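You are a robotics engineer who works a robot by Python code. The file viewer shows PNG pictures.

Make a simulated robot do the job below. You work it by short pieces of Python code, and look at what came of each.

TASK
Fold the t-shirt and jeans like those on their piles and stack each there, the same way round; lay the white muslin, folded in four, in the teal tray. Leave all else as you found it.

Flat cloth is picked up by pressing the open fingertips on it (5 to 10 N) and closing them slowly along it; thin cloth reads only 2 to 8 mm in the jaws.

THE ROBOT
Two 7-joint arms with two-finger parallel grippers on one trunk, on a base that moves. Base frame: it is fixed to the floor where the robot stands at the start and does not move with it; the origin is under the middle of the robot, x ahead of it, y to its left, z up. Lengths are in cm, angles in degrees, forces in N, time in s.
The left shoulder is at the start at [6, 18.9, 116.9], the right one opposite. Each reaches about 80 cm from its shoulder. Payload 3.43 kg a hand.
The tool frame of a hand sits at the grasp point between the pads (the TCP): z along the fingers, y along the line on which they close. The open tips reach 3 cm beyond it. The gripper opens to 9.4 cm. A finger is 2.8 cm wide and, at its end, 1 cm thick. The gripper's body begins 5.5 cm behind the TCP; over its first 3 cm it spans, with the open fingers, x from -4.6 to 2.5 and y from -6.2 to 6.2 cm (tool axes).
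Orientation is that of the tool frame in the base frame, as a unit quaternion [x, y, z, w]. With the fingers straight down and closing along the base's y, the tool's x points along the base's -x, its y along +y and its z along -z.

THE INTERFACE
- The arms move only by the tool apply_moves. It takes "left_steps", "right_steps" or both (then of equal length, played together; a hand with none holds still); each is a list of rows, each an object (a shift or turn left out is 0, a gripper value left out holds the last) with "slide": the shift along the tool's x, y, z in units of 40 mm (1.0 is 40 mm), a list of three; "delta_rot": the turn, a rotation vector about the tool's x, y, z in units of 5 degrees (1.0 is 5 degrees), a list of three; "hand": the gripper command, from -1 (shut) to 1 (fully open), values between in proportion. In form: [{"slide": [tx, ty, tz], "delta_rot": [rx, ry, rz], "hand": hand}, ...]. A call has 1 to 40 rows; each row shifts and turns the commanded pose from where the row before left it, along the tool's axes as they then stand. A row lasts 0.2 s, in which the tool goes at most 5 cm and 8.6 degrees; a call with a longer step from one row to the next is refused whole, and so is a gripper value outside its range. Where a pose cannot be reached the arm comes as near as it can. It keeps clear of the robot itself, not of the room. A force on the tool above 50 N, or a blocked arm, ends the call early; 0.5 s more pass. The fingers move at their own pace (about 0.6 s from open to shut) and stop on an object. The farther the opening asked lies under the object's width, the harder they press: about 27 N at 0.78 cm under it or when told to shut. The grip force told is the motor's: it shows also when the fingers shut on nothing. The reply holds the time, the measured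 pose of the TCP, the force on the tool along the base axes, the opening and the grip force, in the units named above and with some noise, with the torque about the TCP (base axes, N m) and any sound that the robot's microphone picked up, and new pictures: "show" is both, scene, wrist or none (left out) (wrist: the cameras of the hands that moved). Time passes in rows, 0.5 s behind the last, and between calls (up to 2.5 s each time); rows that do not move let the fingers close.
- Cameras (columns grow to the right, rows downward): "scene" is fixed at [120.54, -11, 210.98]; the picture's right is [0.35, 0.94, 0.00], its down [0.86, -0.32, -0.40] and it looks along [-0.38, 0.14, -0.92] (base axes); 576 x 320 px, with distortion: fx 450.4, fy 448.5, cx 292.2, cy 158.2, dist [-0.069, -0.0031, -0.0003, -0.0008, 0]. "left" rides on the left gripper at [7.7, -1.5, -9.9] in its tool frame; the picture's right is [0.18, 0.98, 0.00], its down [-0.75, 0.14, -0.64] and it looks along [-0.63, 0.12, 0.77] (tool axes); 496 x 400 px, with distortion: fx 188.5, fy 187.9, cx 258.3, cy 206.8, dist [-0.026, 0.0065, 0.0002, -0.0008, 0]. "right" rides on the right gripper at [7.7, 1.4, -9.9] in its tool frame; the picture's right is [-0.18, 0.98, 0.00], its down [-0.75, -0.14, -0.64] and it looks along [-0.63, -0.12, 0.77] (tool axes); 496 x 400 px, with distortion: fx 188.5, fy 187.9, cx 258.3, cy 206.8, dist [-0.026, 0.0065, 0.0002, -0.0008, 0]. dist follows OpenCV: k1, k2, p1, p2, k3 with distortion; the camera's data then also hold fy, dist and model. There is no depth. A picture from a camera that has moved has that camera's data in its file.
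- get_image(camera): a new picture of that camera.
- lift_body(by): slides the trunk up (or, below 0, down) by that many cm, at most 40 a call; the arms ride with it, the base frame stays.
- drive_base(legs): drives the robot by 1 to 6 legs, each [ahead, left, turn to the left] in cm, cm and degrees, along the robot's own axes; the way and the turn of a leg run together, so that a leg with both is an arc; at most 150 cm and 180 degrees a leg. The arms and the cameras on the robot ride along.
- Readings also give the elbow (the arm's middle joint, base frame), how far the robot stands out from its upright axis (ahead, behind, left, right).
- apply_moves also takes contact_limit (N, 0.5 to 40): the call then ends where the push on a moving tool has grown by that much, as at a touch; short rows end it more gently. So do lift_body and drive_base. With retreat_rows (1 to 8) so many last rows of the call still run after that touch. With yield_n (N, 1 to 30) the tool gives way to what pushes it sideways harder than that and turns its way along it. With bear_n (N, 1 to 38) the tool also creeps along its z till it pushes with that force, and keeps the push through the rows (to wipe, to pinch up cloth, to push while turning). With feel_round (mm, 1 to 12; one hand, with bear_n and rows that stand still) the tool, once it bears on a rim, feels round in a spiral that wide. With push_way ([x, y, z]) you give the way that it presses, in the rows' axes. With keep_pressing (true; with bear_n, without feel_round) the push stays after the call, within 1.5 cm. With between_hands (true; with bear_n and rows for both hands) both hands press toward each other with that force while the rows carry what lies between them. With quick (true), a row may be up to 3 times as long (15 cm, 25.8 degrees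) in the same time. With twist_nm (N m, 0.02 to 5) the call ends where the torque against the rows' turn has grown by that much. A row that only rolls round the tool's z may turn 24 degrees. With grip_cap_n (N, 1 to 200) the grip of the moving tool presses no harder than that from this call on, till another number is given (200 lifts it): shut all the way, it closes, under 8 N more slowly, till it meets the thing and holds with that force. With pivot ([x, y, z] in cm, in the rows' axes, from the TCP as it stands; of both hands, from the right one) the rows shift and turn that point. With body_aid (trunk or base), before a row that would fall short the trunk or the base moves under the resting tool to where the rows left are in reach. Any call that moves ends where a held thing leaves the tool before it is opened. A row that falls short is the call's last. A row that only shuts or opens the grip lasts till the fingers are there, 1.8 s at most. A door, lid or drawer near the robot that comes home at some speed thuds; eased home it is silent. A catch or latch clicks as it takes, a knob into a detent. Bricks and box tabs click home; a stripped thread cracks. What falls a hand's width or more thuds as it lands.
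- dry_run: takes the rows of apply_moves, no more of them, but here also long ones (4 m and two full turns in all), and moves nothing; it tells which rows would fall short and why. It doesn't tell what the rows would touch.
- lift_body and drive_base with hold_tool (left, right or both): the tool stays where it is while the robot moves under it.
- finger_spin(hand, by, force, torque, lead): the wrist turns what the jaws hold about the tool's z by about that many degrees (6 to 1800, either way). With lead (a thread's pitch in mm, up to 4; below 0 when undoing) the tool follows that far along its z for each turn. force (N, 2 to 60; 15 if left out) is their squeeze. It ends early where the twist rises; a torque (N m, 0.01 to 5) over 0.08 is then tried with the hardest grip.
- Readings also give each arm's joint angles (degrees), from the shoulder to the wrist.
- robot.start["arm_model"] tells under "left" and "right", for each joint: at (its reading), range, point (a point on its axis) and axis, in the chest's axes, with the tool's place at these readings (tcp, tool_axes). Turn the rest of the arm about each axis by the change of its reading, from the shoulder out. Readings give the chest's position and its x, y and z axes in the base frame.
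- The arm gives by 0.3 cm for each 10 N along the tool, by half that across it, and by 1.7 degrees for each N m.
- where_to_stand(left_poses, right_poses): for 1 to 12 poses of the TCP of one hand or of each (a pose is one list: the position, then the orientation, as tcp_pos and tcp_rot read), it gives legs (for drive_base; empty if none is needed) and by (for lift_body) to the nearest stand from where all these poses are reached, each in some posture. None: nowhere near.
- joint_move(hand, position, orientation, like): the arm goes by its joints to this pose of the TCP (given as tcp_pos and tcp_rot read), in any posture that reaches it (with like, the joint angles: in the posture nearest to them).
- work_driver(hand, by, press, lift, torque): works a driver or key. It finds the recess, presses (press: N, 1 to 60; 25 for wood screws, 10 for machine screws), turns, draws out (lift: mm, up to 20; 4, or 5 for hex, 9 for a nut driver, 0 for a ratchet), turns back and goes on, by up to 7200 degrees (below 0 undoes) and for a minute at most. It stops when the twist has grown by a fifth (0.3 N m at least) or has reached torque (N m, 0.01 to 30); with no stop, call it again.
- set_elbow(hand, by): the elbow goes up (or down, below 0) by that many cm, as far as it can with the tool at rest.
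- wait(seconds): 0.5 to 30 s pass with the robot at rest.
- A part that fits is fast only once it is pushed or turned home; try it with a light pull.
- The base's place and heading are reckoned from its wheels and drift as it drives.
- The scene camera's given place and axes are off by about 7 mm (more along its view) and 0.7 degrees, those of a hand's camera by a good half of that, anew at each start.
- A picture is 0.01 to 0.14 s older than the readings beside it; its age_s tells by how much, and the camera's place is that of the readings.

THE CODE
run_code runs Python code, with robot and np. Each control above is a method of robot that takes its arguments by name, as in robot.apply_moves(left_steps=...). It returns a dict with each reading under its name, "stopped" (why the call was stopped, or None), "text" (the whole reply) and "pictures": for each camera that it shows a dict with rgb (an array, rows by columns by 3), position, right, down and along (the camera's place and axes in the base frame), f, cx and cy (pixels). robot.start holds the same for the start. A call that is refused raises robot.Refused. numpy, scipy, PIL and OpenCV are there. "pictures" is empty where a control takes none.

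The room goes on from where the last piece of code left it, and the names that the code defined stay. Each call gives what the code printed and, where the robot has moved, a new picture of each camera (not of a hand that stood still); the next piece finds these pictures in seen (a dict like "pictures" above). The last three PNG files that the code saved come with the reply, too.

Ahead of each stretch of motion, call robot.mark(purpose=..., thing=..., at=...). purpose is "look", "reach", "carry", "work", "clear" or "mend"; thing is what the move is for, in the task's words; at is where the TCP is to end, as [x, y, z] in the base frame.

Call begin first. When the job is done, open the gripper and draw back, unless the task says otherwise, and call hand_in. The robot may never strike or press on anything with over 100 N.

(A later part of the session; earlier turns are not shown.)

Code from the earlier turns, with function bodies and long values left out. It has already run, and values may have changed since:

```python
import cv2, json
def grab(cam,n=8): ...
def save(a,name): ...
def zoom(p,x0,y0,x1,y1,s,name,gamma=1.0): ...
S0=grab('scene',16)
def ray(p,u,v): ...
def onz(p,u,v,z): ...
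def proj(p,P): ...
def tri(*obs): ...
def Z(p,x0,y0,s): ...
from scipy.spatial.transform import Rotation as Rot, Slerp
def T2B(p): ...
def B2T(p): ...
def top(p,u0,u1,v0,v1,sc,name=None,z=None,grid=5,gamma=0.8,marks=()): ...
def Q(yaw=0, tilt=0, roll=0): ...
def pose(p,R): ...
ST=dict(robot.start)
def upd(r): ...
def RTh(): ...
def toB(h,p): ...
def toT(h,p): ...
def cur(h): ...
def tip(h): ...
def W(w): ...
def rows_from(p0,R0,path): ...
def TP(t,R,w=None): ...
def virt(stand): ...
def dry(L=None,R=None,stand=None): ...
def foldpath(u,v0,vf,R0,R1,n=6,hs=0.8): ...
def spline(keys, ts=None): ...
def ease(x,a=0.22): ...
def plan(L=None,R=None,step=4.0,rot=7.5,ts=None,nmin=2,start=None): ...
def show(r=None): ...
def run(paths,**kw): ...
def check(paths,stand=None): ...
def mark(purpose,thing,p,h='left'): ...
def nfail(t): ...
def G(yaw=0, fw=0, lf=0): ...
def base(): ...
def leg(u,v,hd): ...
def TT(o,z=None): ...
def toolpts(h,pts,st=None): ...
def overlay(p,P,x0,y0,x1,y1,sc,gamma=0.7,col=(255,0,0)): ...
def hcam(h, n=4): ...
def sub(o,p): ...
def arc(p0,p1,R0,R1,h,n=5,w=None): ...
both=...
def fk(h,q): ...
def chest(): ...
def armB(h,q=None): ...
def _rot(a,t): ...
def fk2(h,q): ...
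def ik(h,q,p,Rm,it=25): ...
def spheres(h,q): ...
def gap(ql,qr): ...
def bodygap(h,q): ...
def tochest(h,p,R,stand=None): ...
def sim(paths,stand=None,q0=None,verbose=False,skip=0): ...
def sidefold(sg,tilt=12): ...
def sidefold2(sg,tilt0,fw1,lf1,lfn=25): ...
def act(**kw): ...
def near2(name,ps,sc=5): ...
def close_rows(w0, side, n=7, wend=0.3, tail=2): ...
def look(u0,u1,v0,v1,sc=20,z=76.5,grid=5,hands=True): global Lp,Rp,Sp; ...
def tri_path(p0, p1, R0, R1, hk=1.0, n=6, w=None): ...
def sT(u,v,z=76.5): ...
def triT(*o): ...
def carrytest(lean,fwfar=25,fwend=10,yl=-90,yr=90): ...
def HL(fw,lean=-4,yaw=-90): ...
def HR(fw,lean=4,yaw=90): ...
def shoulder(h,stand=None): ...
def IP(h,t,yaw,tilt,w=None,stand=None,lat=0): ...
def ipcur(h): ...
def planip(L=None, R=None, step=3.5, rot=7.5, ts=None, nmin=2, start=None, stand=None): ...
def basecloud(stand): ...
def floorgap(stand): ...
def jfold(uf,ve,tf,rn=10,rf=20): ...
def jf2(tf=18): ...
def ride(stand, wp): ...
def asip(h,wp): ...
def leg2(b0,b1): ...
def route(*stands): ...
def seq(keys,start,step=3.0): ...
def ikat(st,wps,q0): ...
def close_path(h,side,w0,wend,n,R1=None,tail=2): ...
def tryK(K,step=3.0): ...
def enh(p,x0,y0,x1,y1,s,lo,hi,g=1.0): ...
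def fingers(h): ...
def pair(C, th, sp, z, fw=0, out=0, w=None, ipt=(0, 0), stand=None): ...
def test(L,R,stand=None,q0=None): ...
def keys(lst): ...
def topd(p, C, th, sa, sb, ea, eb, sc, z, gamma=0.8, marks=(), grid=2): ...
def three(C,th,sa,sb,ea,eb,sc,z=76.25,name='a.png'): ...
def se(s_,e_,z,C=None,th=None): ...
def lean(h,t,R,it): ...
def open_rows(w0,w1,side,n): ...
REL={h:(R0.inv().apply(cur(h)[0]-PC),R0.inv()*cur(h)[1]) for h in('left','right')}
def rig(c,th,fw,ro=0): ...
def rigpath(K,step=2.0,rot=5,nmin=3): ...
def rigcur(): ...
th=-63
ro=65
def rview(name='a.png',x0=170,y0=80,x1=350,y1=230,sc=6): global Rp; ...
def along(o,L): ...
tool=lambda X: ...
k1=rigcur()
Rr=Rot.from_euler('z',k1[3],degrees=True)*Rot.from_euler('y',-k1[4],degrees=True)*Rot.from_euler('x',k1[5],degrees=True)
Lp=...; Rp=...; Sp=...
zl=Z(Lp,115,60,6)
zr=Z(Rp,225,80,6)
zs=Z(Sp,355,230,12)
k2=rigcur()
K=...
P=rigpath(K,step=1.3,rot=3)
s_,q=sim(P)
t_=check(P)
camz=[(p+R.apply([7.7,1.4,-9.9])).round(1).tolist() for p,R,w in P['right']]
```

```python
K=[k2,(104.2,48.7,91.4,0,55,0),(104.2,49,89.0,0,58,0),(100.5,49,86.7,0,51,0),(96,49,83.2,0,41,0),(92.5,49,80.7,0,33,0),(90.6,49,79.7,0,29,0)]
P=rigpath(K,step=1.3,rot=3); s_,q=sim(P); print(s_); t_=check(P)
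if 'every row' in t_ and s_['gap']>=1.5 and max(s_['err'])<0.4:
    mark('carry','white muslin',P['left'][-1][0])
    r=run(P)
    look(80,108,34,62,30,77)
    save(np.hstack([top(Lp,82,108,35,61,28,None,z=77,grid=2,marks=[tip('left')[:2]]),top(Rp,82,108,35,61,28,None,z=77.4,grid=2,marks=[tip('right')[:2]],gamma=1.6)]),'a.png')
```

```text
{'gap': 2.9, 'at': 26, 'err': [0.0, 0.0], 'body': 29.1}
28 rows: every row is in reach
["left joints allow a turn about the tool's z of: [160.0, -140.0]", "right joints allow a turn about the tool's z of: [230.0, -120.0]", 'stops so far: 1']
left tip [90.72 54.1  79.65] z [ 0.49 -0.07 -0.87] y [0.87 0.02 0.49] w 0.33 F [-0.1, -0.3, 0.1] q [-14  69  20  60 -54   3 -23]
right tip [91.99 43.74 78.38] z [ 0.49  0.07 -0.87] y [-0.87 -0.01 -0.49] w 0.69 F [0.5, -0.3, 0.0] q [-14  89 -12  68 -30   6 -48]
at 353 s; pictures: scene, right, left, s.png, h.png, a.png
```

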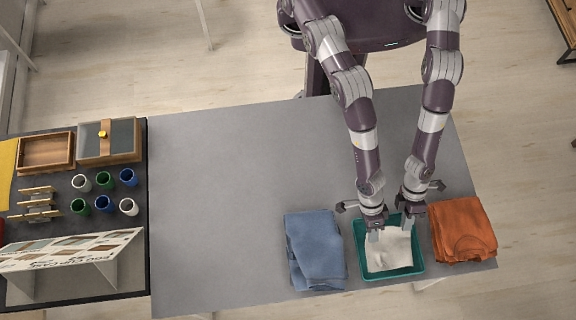

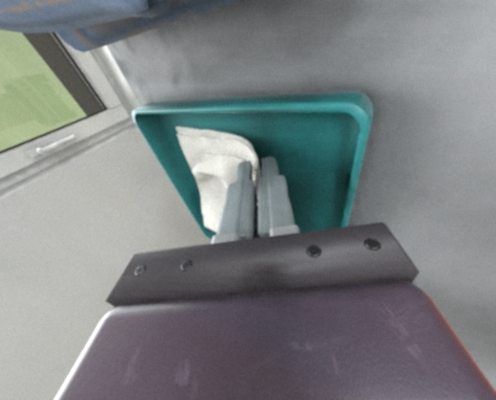

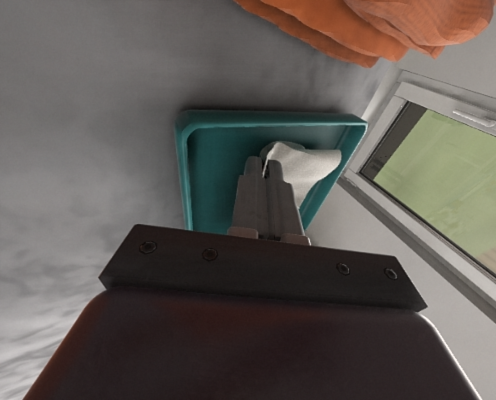

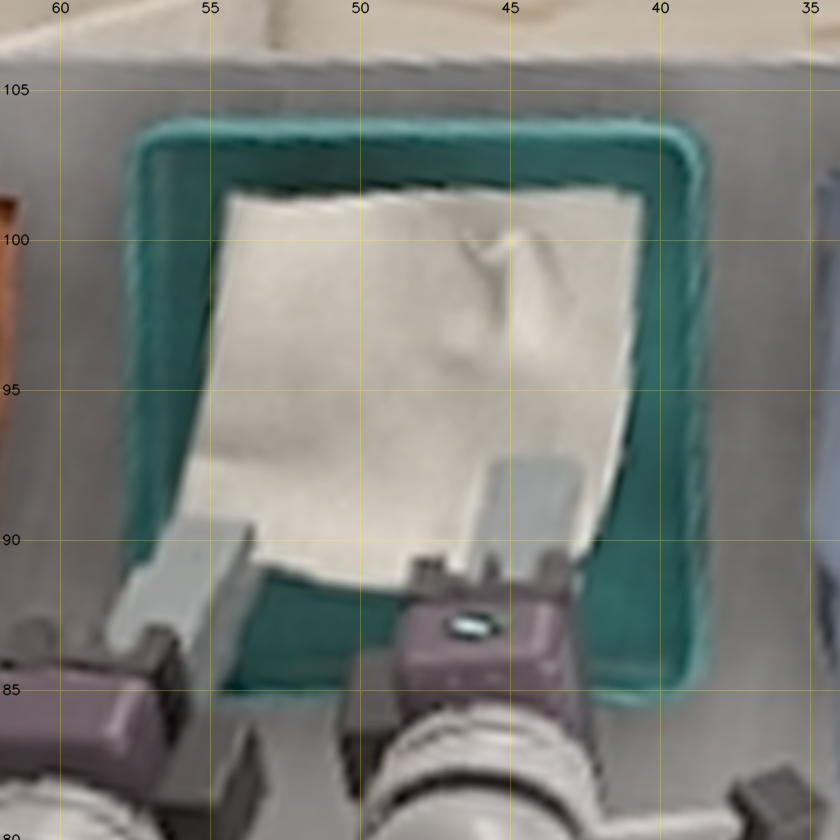

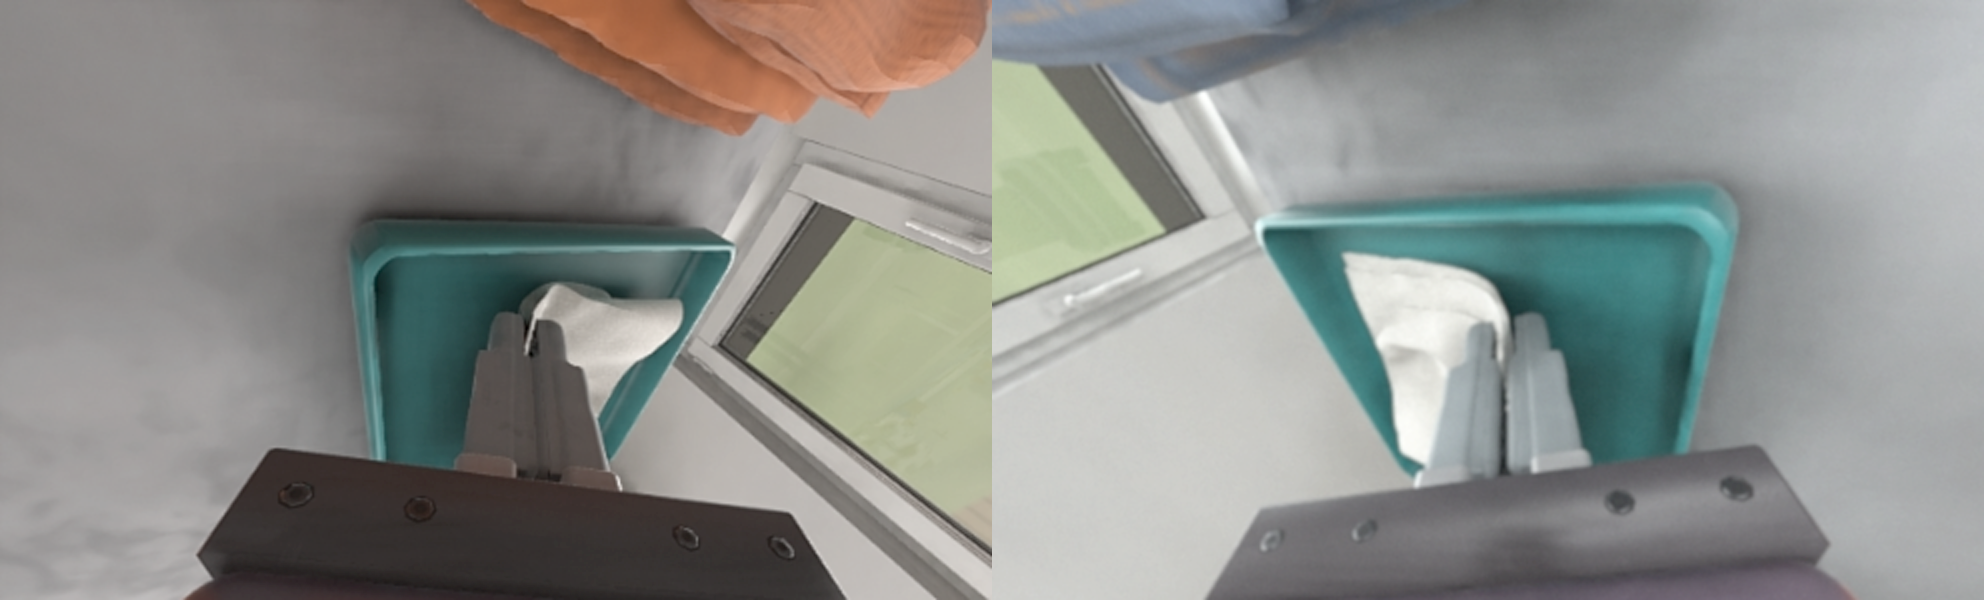

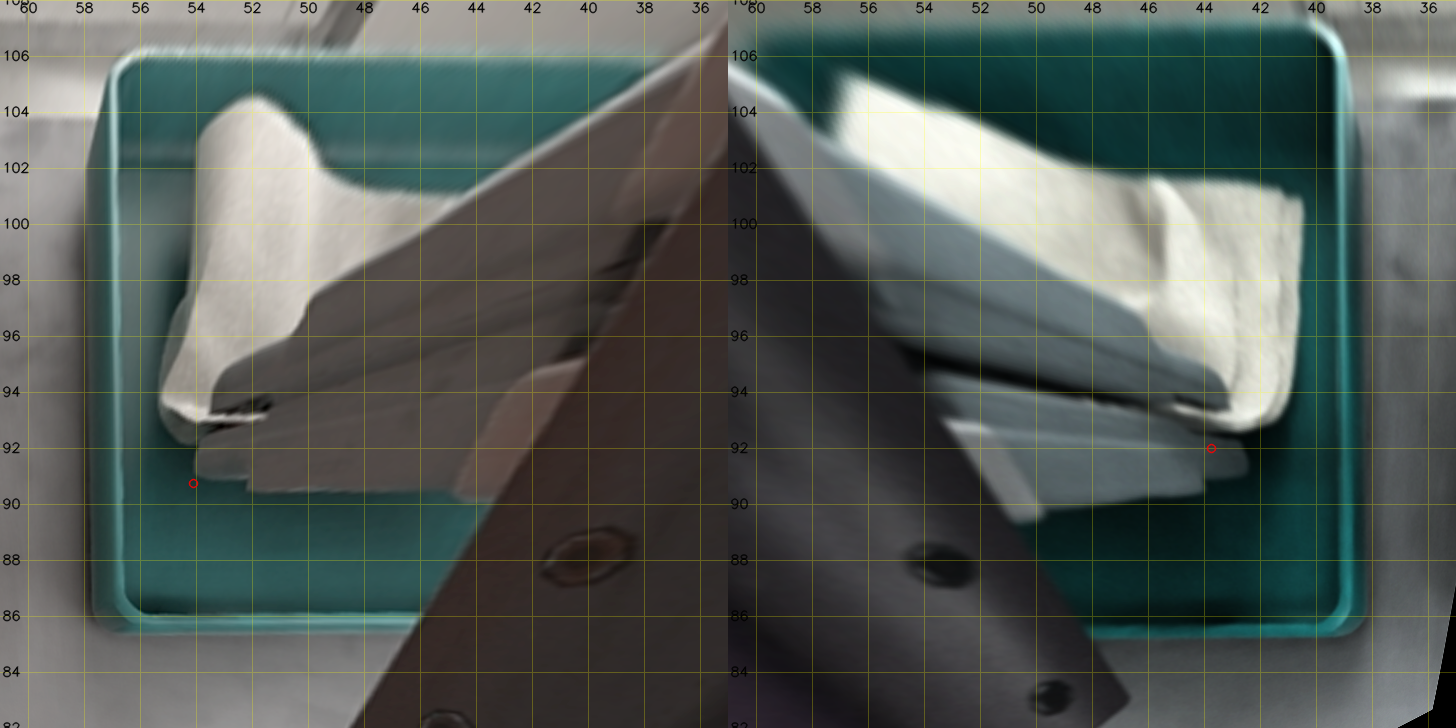

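```python
RL=cur('left')[1]; RR=cur('right')[1]
P=plan(L=[TP([89.5,54.0,77.8],RL)],R=[TP([91.2,43.7,78.15],RR)],step=0.6); print(sim(P)[0]); t_=check(P)
if 'every row' in t_:
    mark('carry','white muslin',P['left'][-1][0])
    r=run(P)
    tl=tip('left'); tr=tip('right')
    KL=[TP(tl+RL.apply([0,1.0,0]),RL,2.3),TP(tl+RL.apply([0,1.0,-2.2])+[-0.3,0,0],RL,2.3)]
    KR=[TP(tr+RR.apply([0,-0.8,0]),RR,2.3),TP(tr+RR.apply([0,-0.8,0])+[-3.0,0,1.3],RR,2.3)]
    P=plan(L=KL,R=KR,step=0.6,ts=[0,3,7]); print(sim(P)[0]); t_=check(P)
    if 'every row' in t_:
        mark('clear','white muslin',KL[-1][0])
        r=run(P)
        look(80,108,34,62,30,77)
```

```text
{'gap': 2.9, 'at': 2, 'err': [0.0, 0.0], 'body': 28.1}
5 rows: every row is in reach
["left joints allow a turn about the tool's z of: [160.0, -160.0]", "right joints allow a turn about the tool's z of: [240.0, -130.0]", 'stops so far: 1']
left tip [89.47 53.99 77.83] z [ 0.49 -0.07 -0.87] y [0.87 0.02 0.49] w 0.33 F [-0.5, -0.2, 0.2] q [-14  65  33  50 -57   4 -19]
right tip [91.27 43.73 78.13] z [ 0.49  0.08 -0.87] y [-0.87 -0.02 -0.49] w 0.66 F [0.4, 0.0, 0.0] q [-14  88 -11  70 -42   4 -37]
{'gap': 2.7, 'at': 16, 'err': [0.0, 0.0], 'body': 27.5}
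17 rows: every row is in reach
["left joints allow a turn about the tool's z of: [170.0, -150.0]", "right joints allow a turn about the tool's z of: [240.0, -220.0]", 'stops so far: 1']
left tip [88.94 54.19 80.18] z [ 0.49 -0.07 -0.87] y [0.87 0.03 0.49] w 2.15 F [-0.5, -0.3, 0.0] q [-14  59  36  53 -57   4 -19]
right tip [88.86 43.75 79.81] z [ 0.49  0.08 -0.87] y [-0.87 -0.02 -0.49] w 2.18 F [0.4, 0.0, 0.1] q [-15  67  23  60 -64   3 -14]
at 361 s; pictures: scene, right, left, s.png, h.png
```

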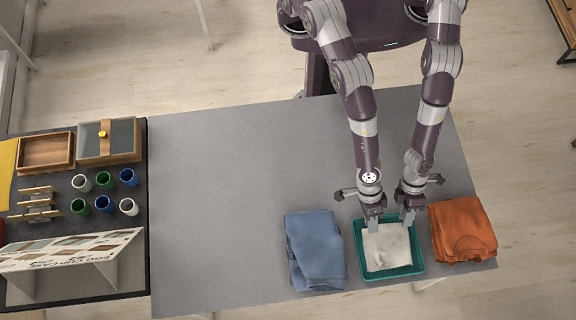

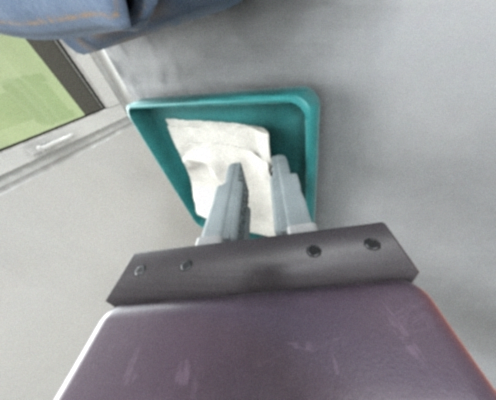

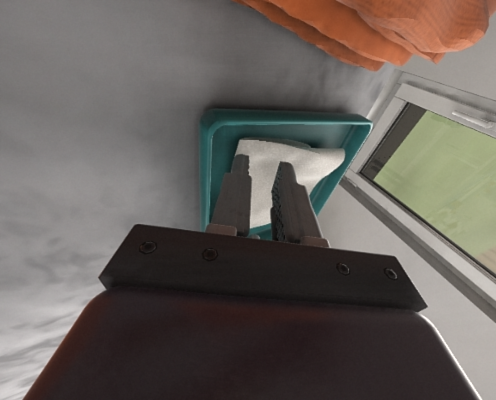

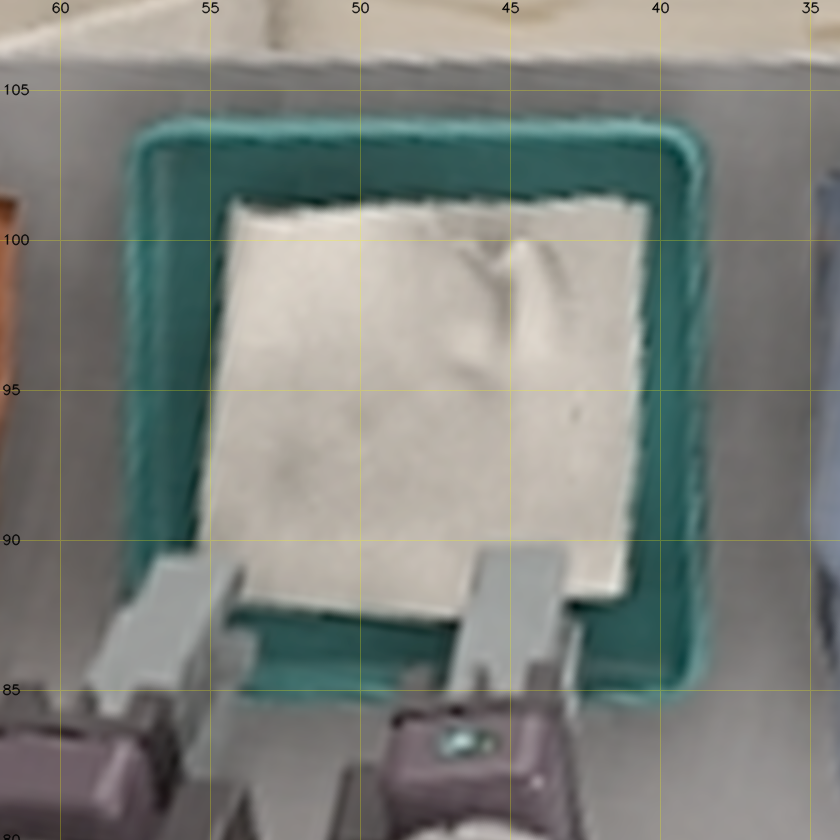

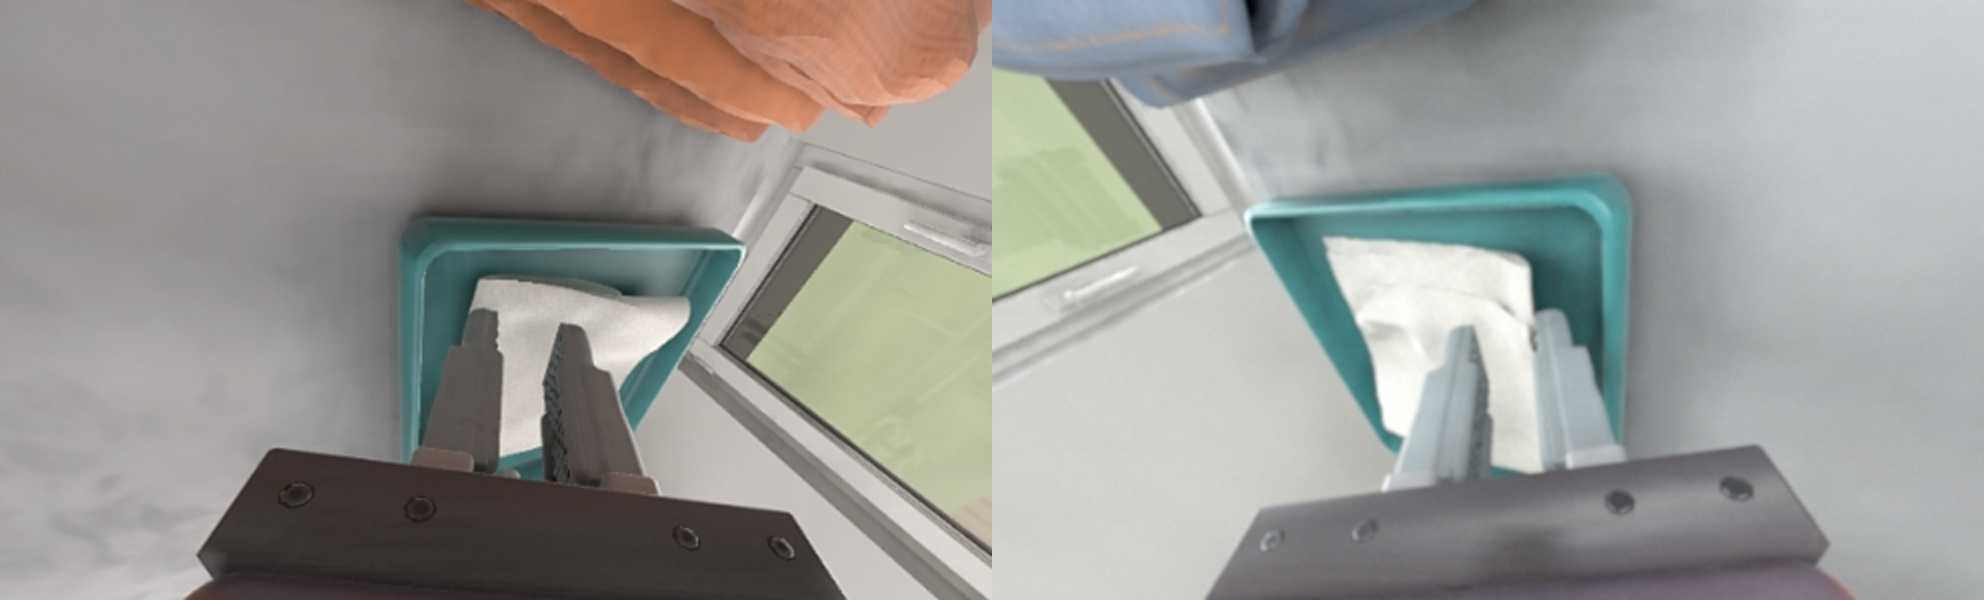

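```python
Rp=hcam('right',20); Lp=hcam('left',12)
save(enh(Rp,155,105,295,245,7,170,256,1.8),'a.png'); save(enh(Lp,220,120,360,240,7,60,210),'b.png')
save(top(Rp,85,105,38,58,45,None,z=77.3,grid=0,gamma=5.0),'c.png')
```

```text
at 361 s; pictures: a.png, b.png, c.png
```

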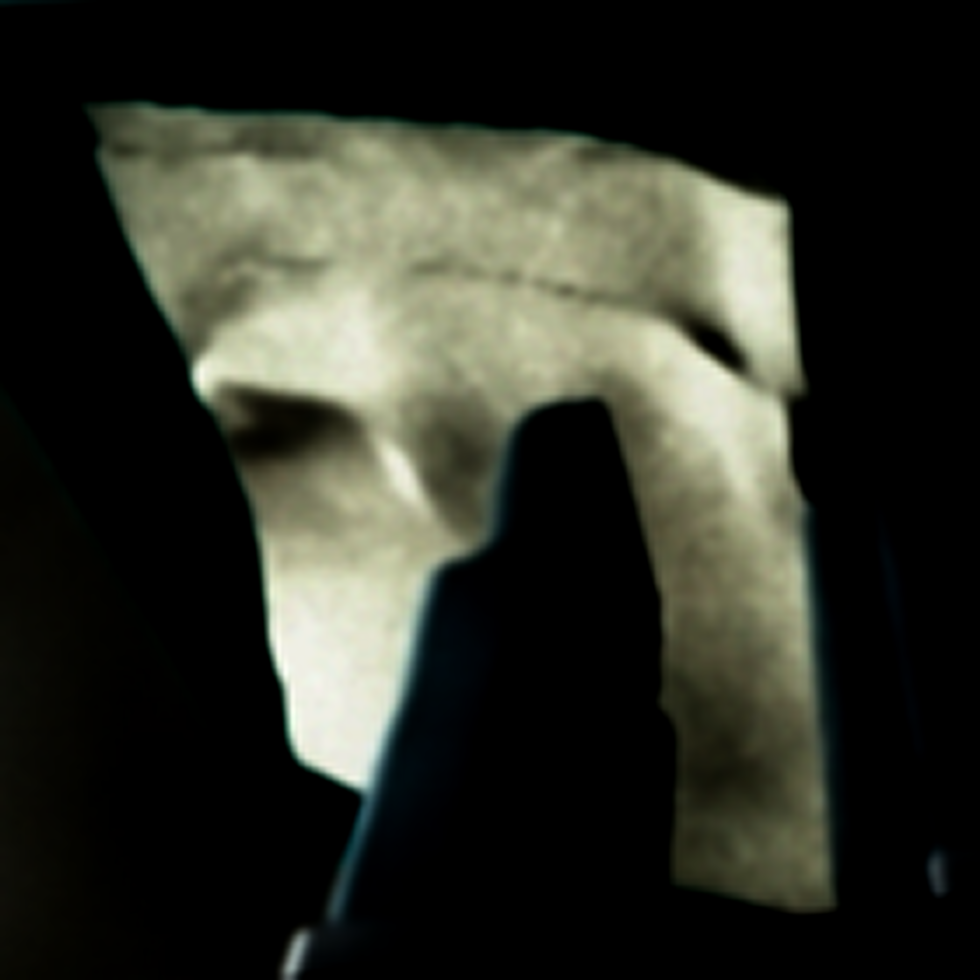

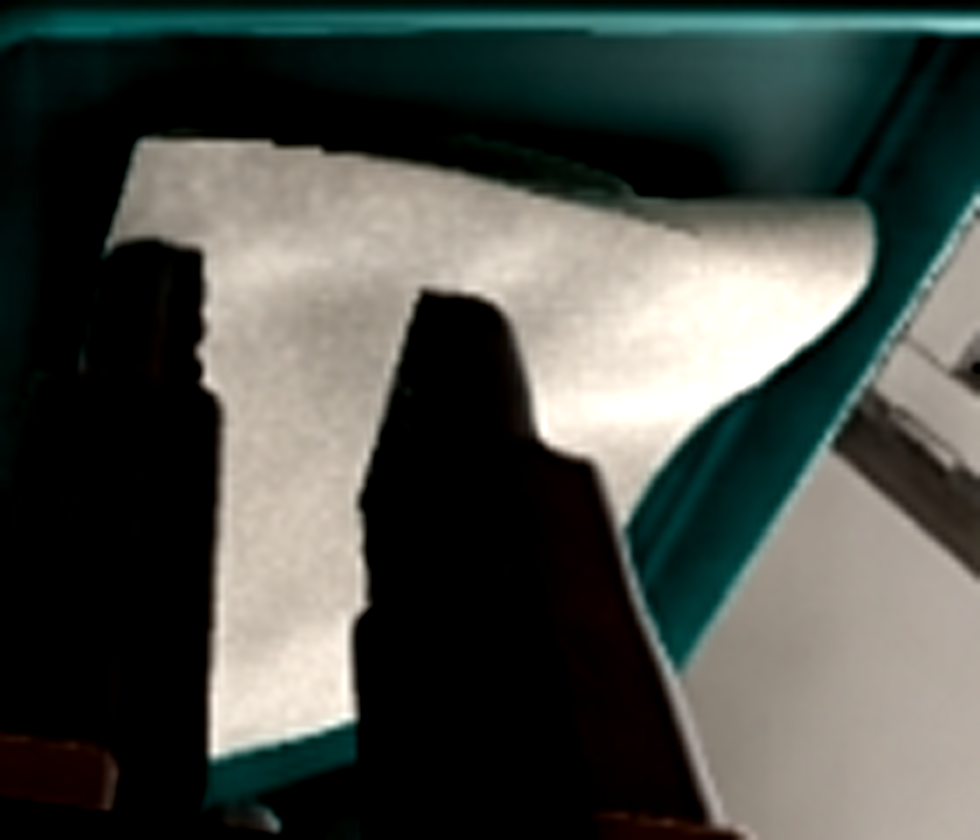

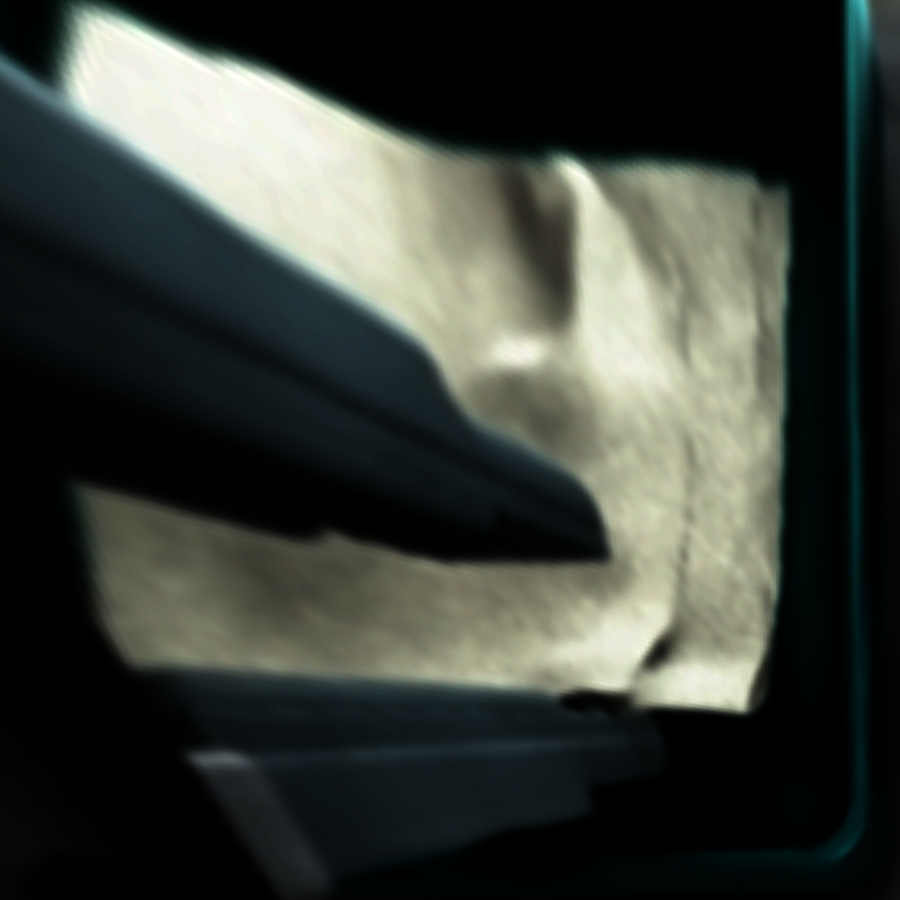

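```python
tl=tip('left'); tr=tip('right')
KL=[TP(tl+[-2.5,0.4,4.5],RL,2.8),TP([76,59,93],G(-90,22,-3),6.5),TP([66,62,96],G(-90,14,0),8.5)]
KR=[TP(tr+[-2.5,-0.2,4.5],RR,2.8),TP([76,39,93],G(90,22,3),6.5),TP([66,35,96],G(90,14,0),8.5)]
P=plan(L=KL,R=KR,step=3); s_=sim(P)[0]; print(s_); t_=check(P)
if 'every row' in t_ and s_['gap']>2:
    mark('clear','white muslin',KL[-1][0])
    r=run(P)
    Sp=grab('scene',16); top(Sp,76,110,10,84,18,'s.png',z=80.5,grid=5); Lp=hcam('left'); Rp=hcam('right'); both(Lp,Rp,'h.png')
    d=np.abs(Sp['rgb'].astype(float)-S0['rgb'].astype(float)).mean(2)
    save(np.vstack([cv2.resize(S0['rgb'],None,fx=2,fy=2,interpolation=cv2.INTER_CUBIC),cv2.resize(Sp['rgb'],None,fx=2,fy=2,interpolation=cv2.INTER_CUBIC)]),'a.png')
```

```text
{'gap': 2.7, 'at': 0, 'err': [0.0, 0.0], 'body': 15.3}
14 rows: every row is in reach
["left joints allow a turn about the tool's z of: [220.0, -240.0]", "right joints allow a turn about the tool's z of: [240.0, -200.0]", 'stops so far: 1']
left tip [65.95 62.03 96.01] z [ 0.24  0.   -0.97] y [ 0.97 -0.    0.24] w 8.42 F [-0.3, -0.6, -0.2] q [-10  18  21 125 -53   3 -27]
right tip [65.88 35.06 96.01] z [ 0.24  0.   -0.97] y [-0.97  0.   -0.24] w 8.48 F [0.3, 0.0, -0.1] q [-11  23  14 128 -57   3 -22]
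at 364 s; pictures: scene, right, left, s.png, h.png, a.png
```

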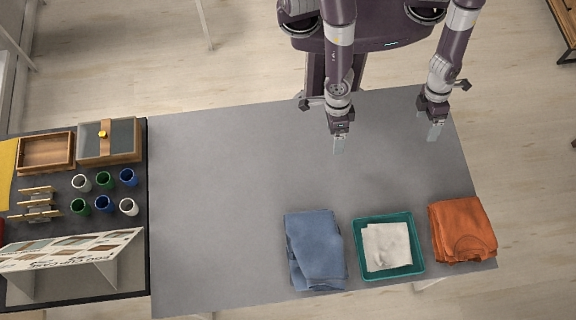

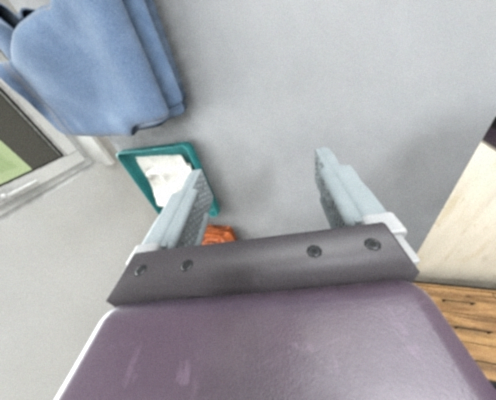

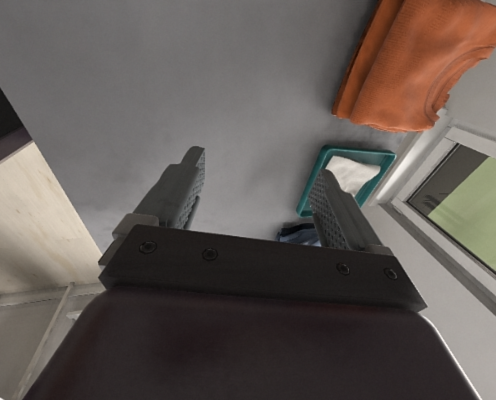

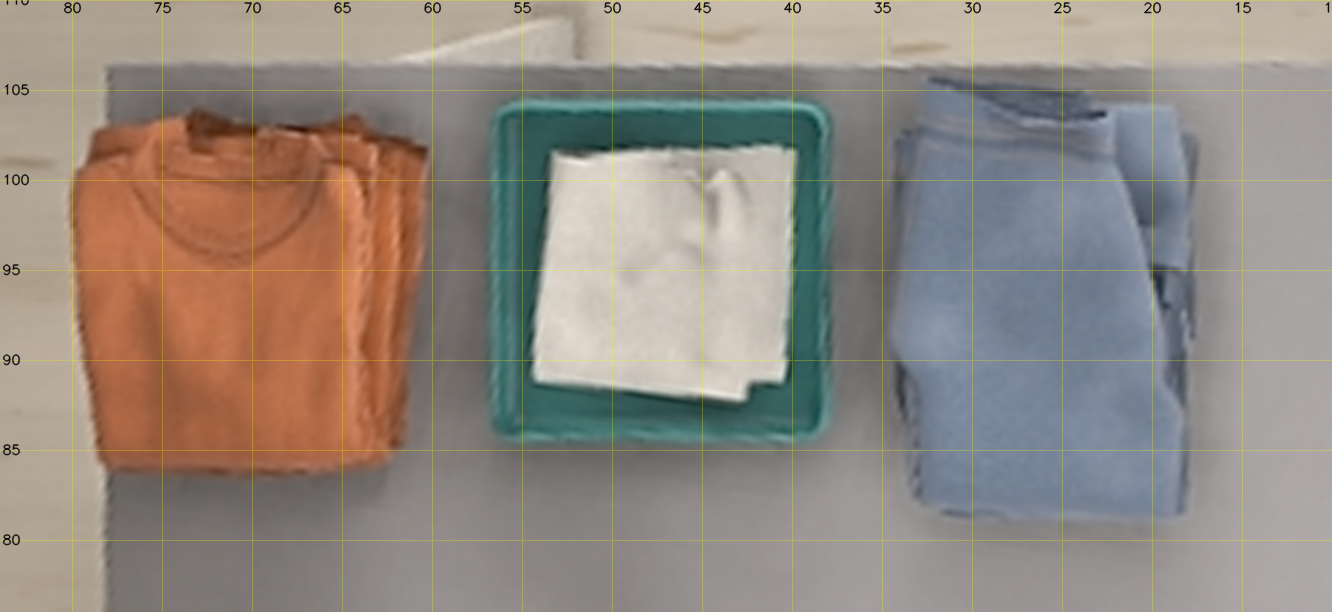

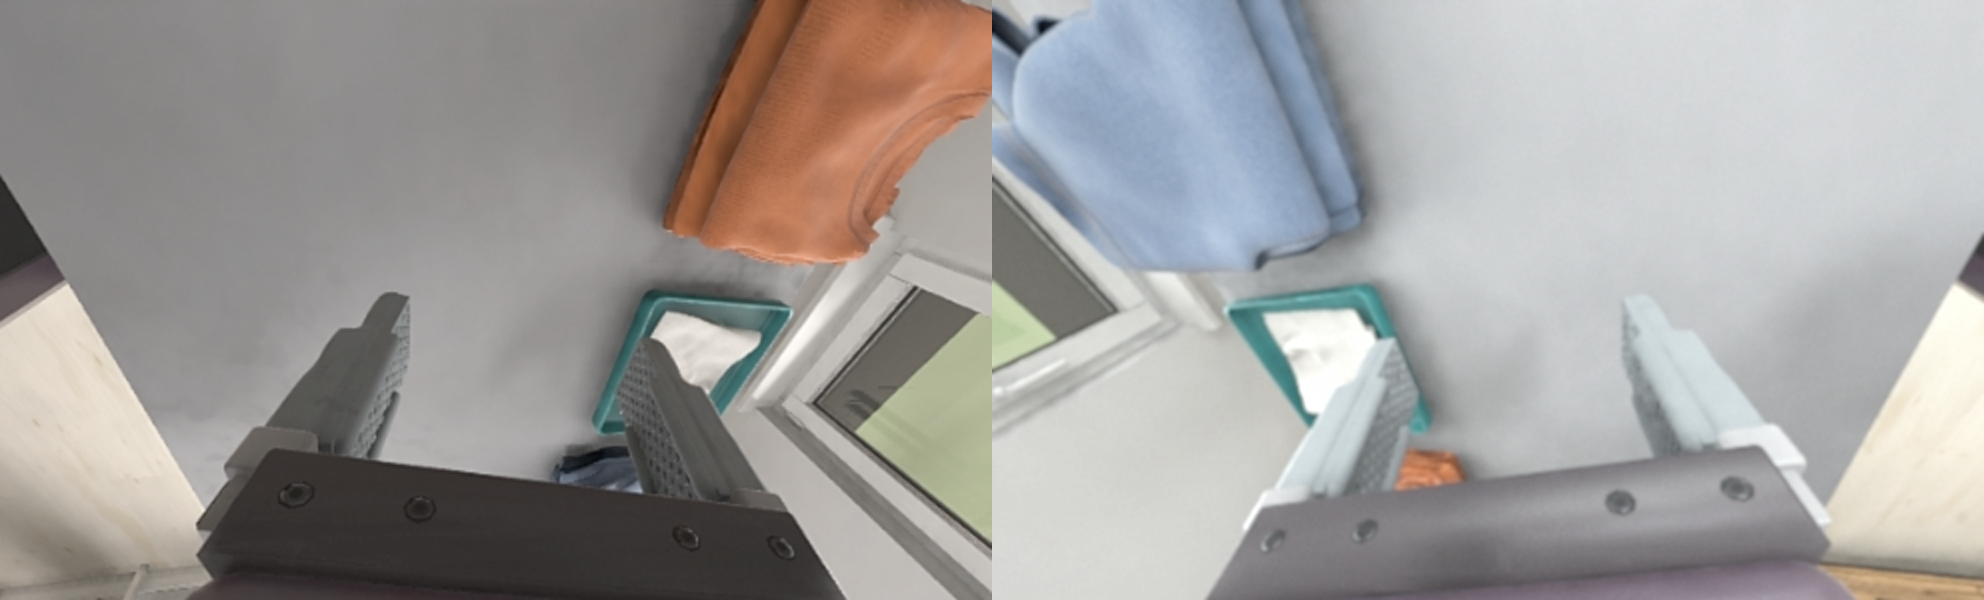

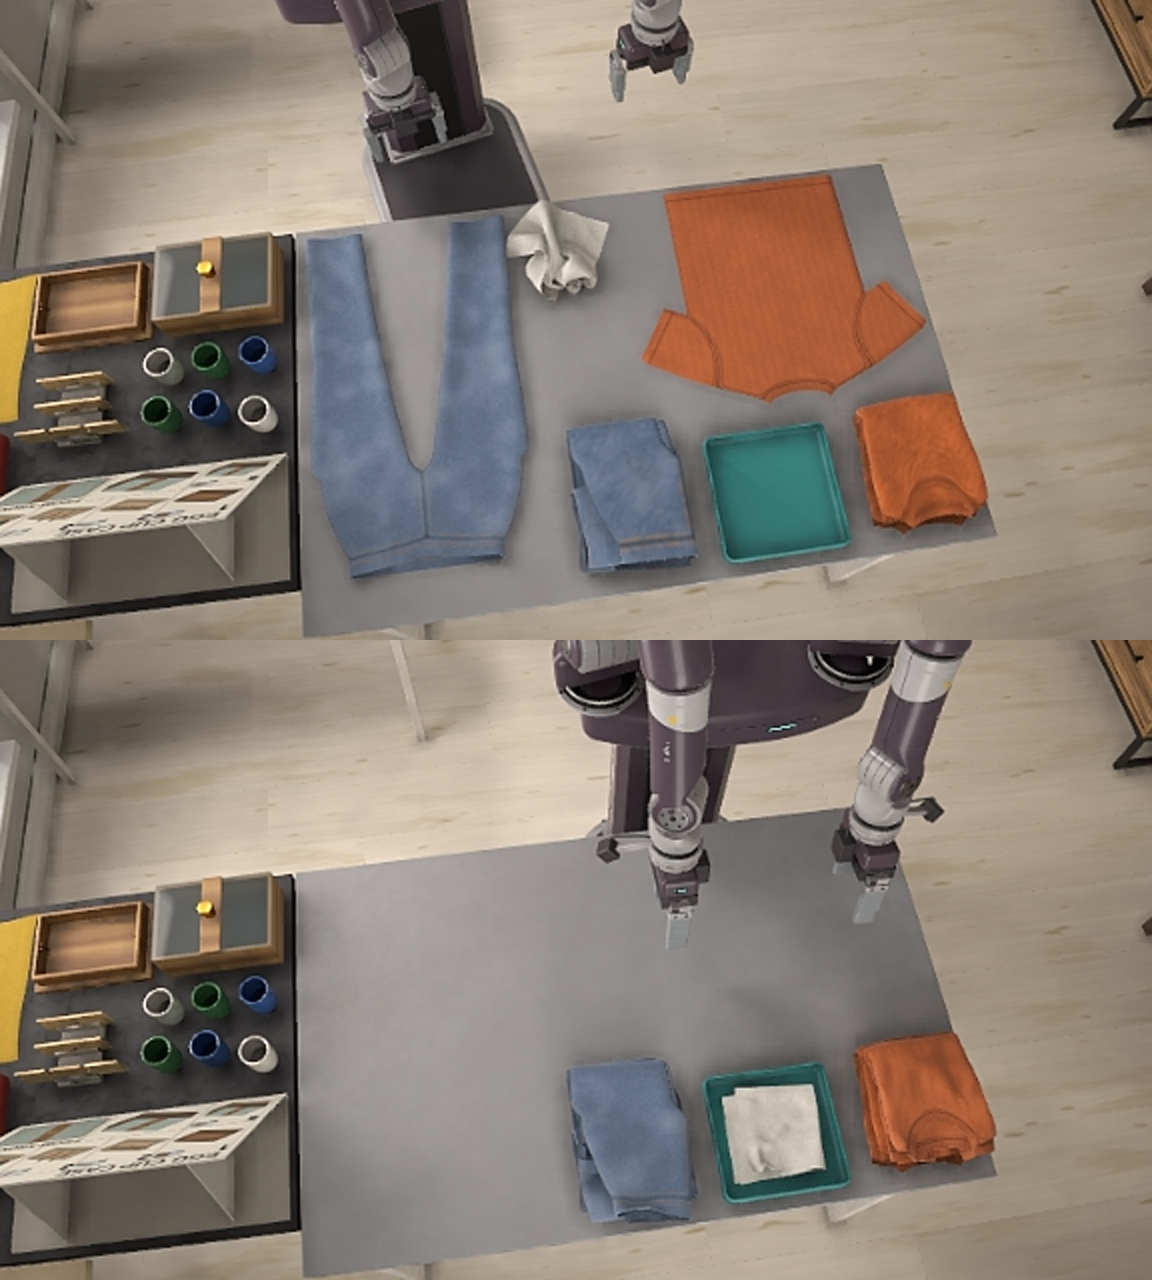

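Request:
hand_in()

```text
Handed in.
```

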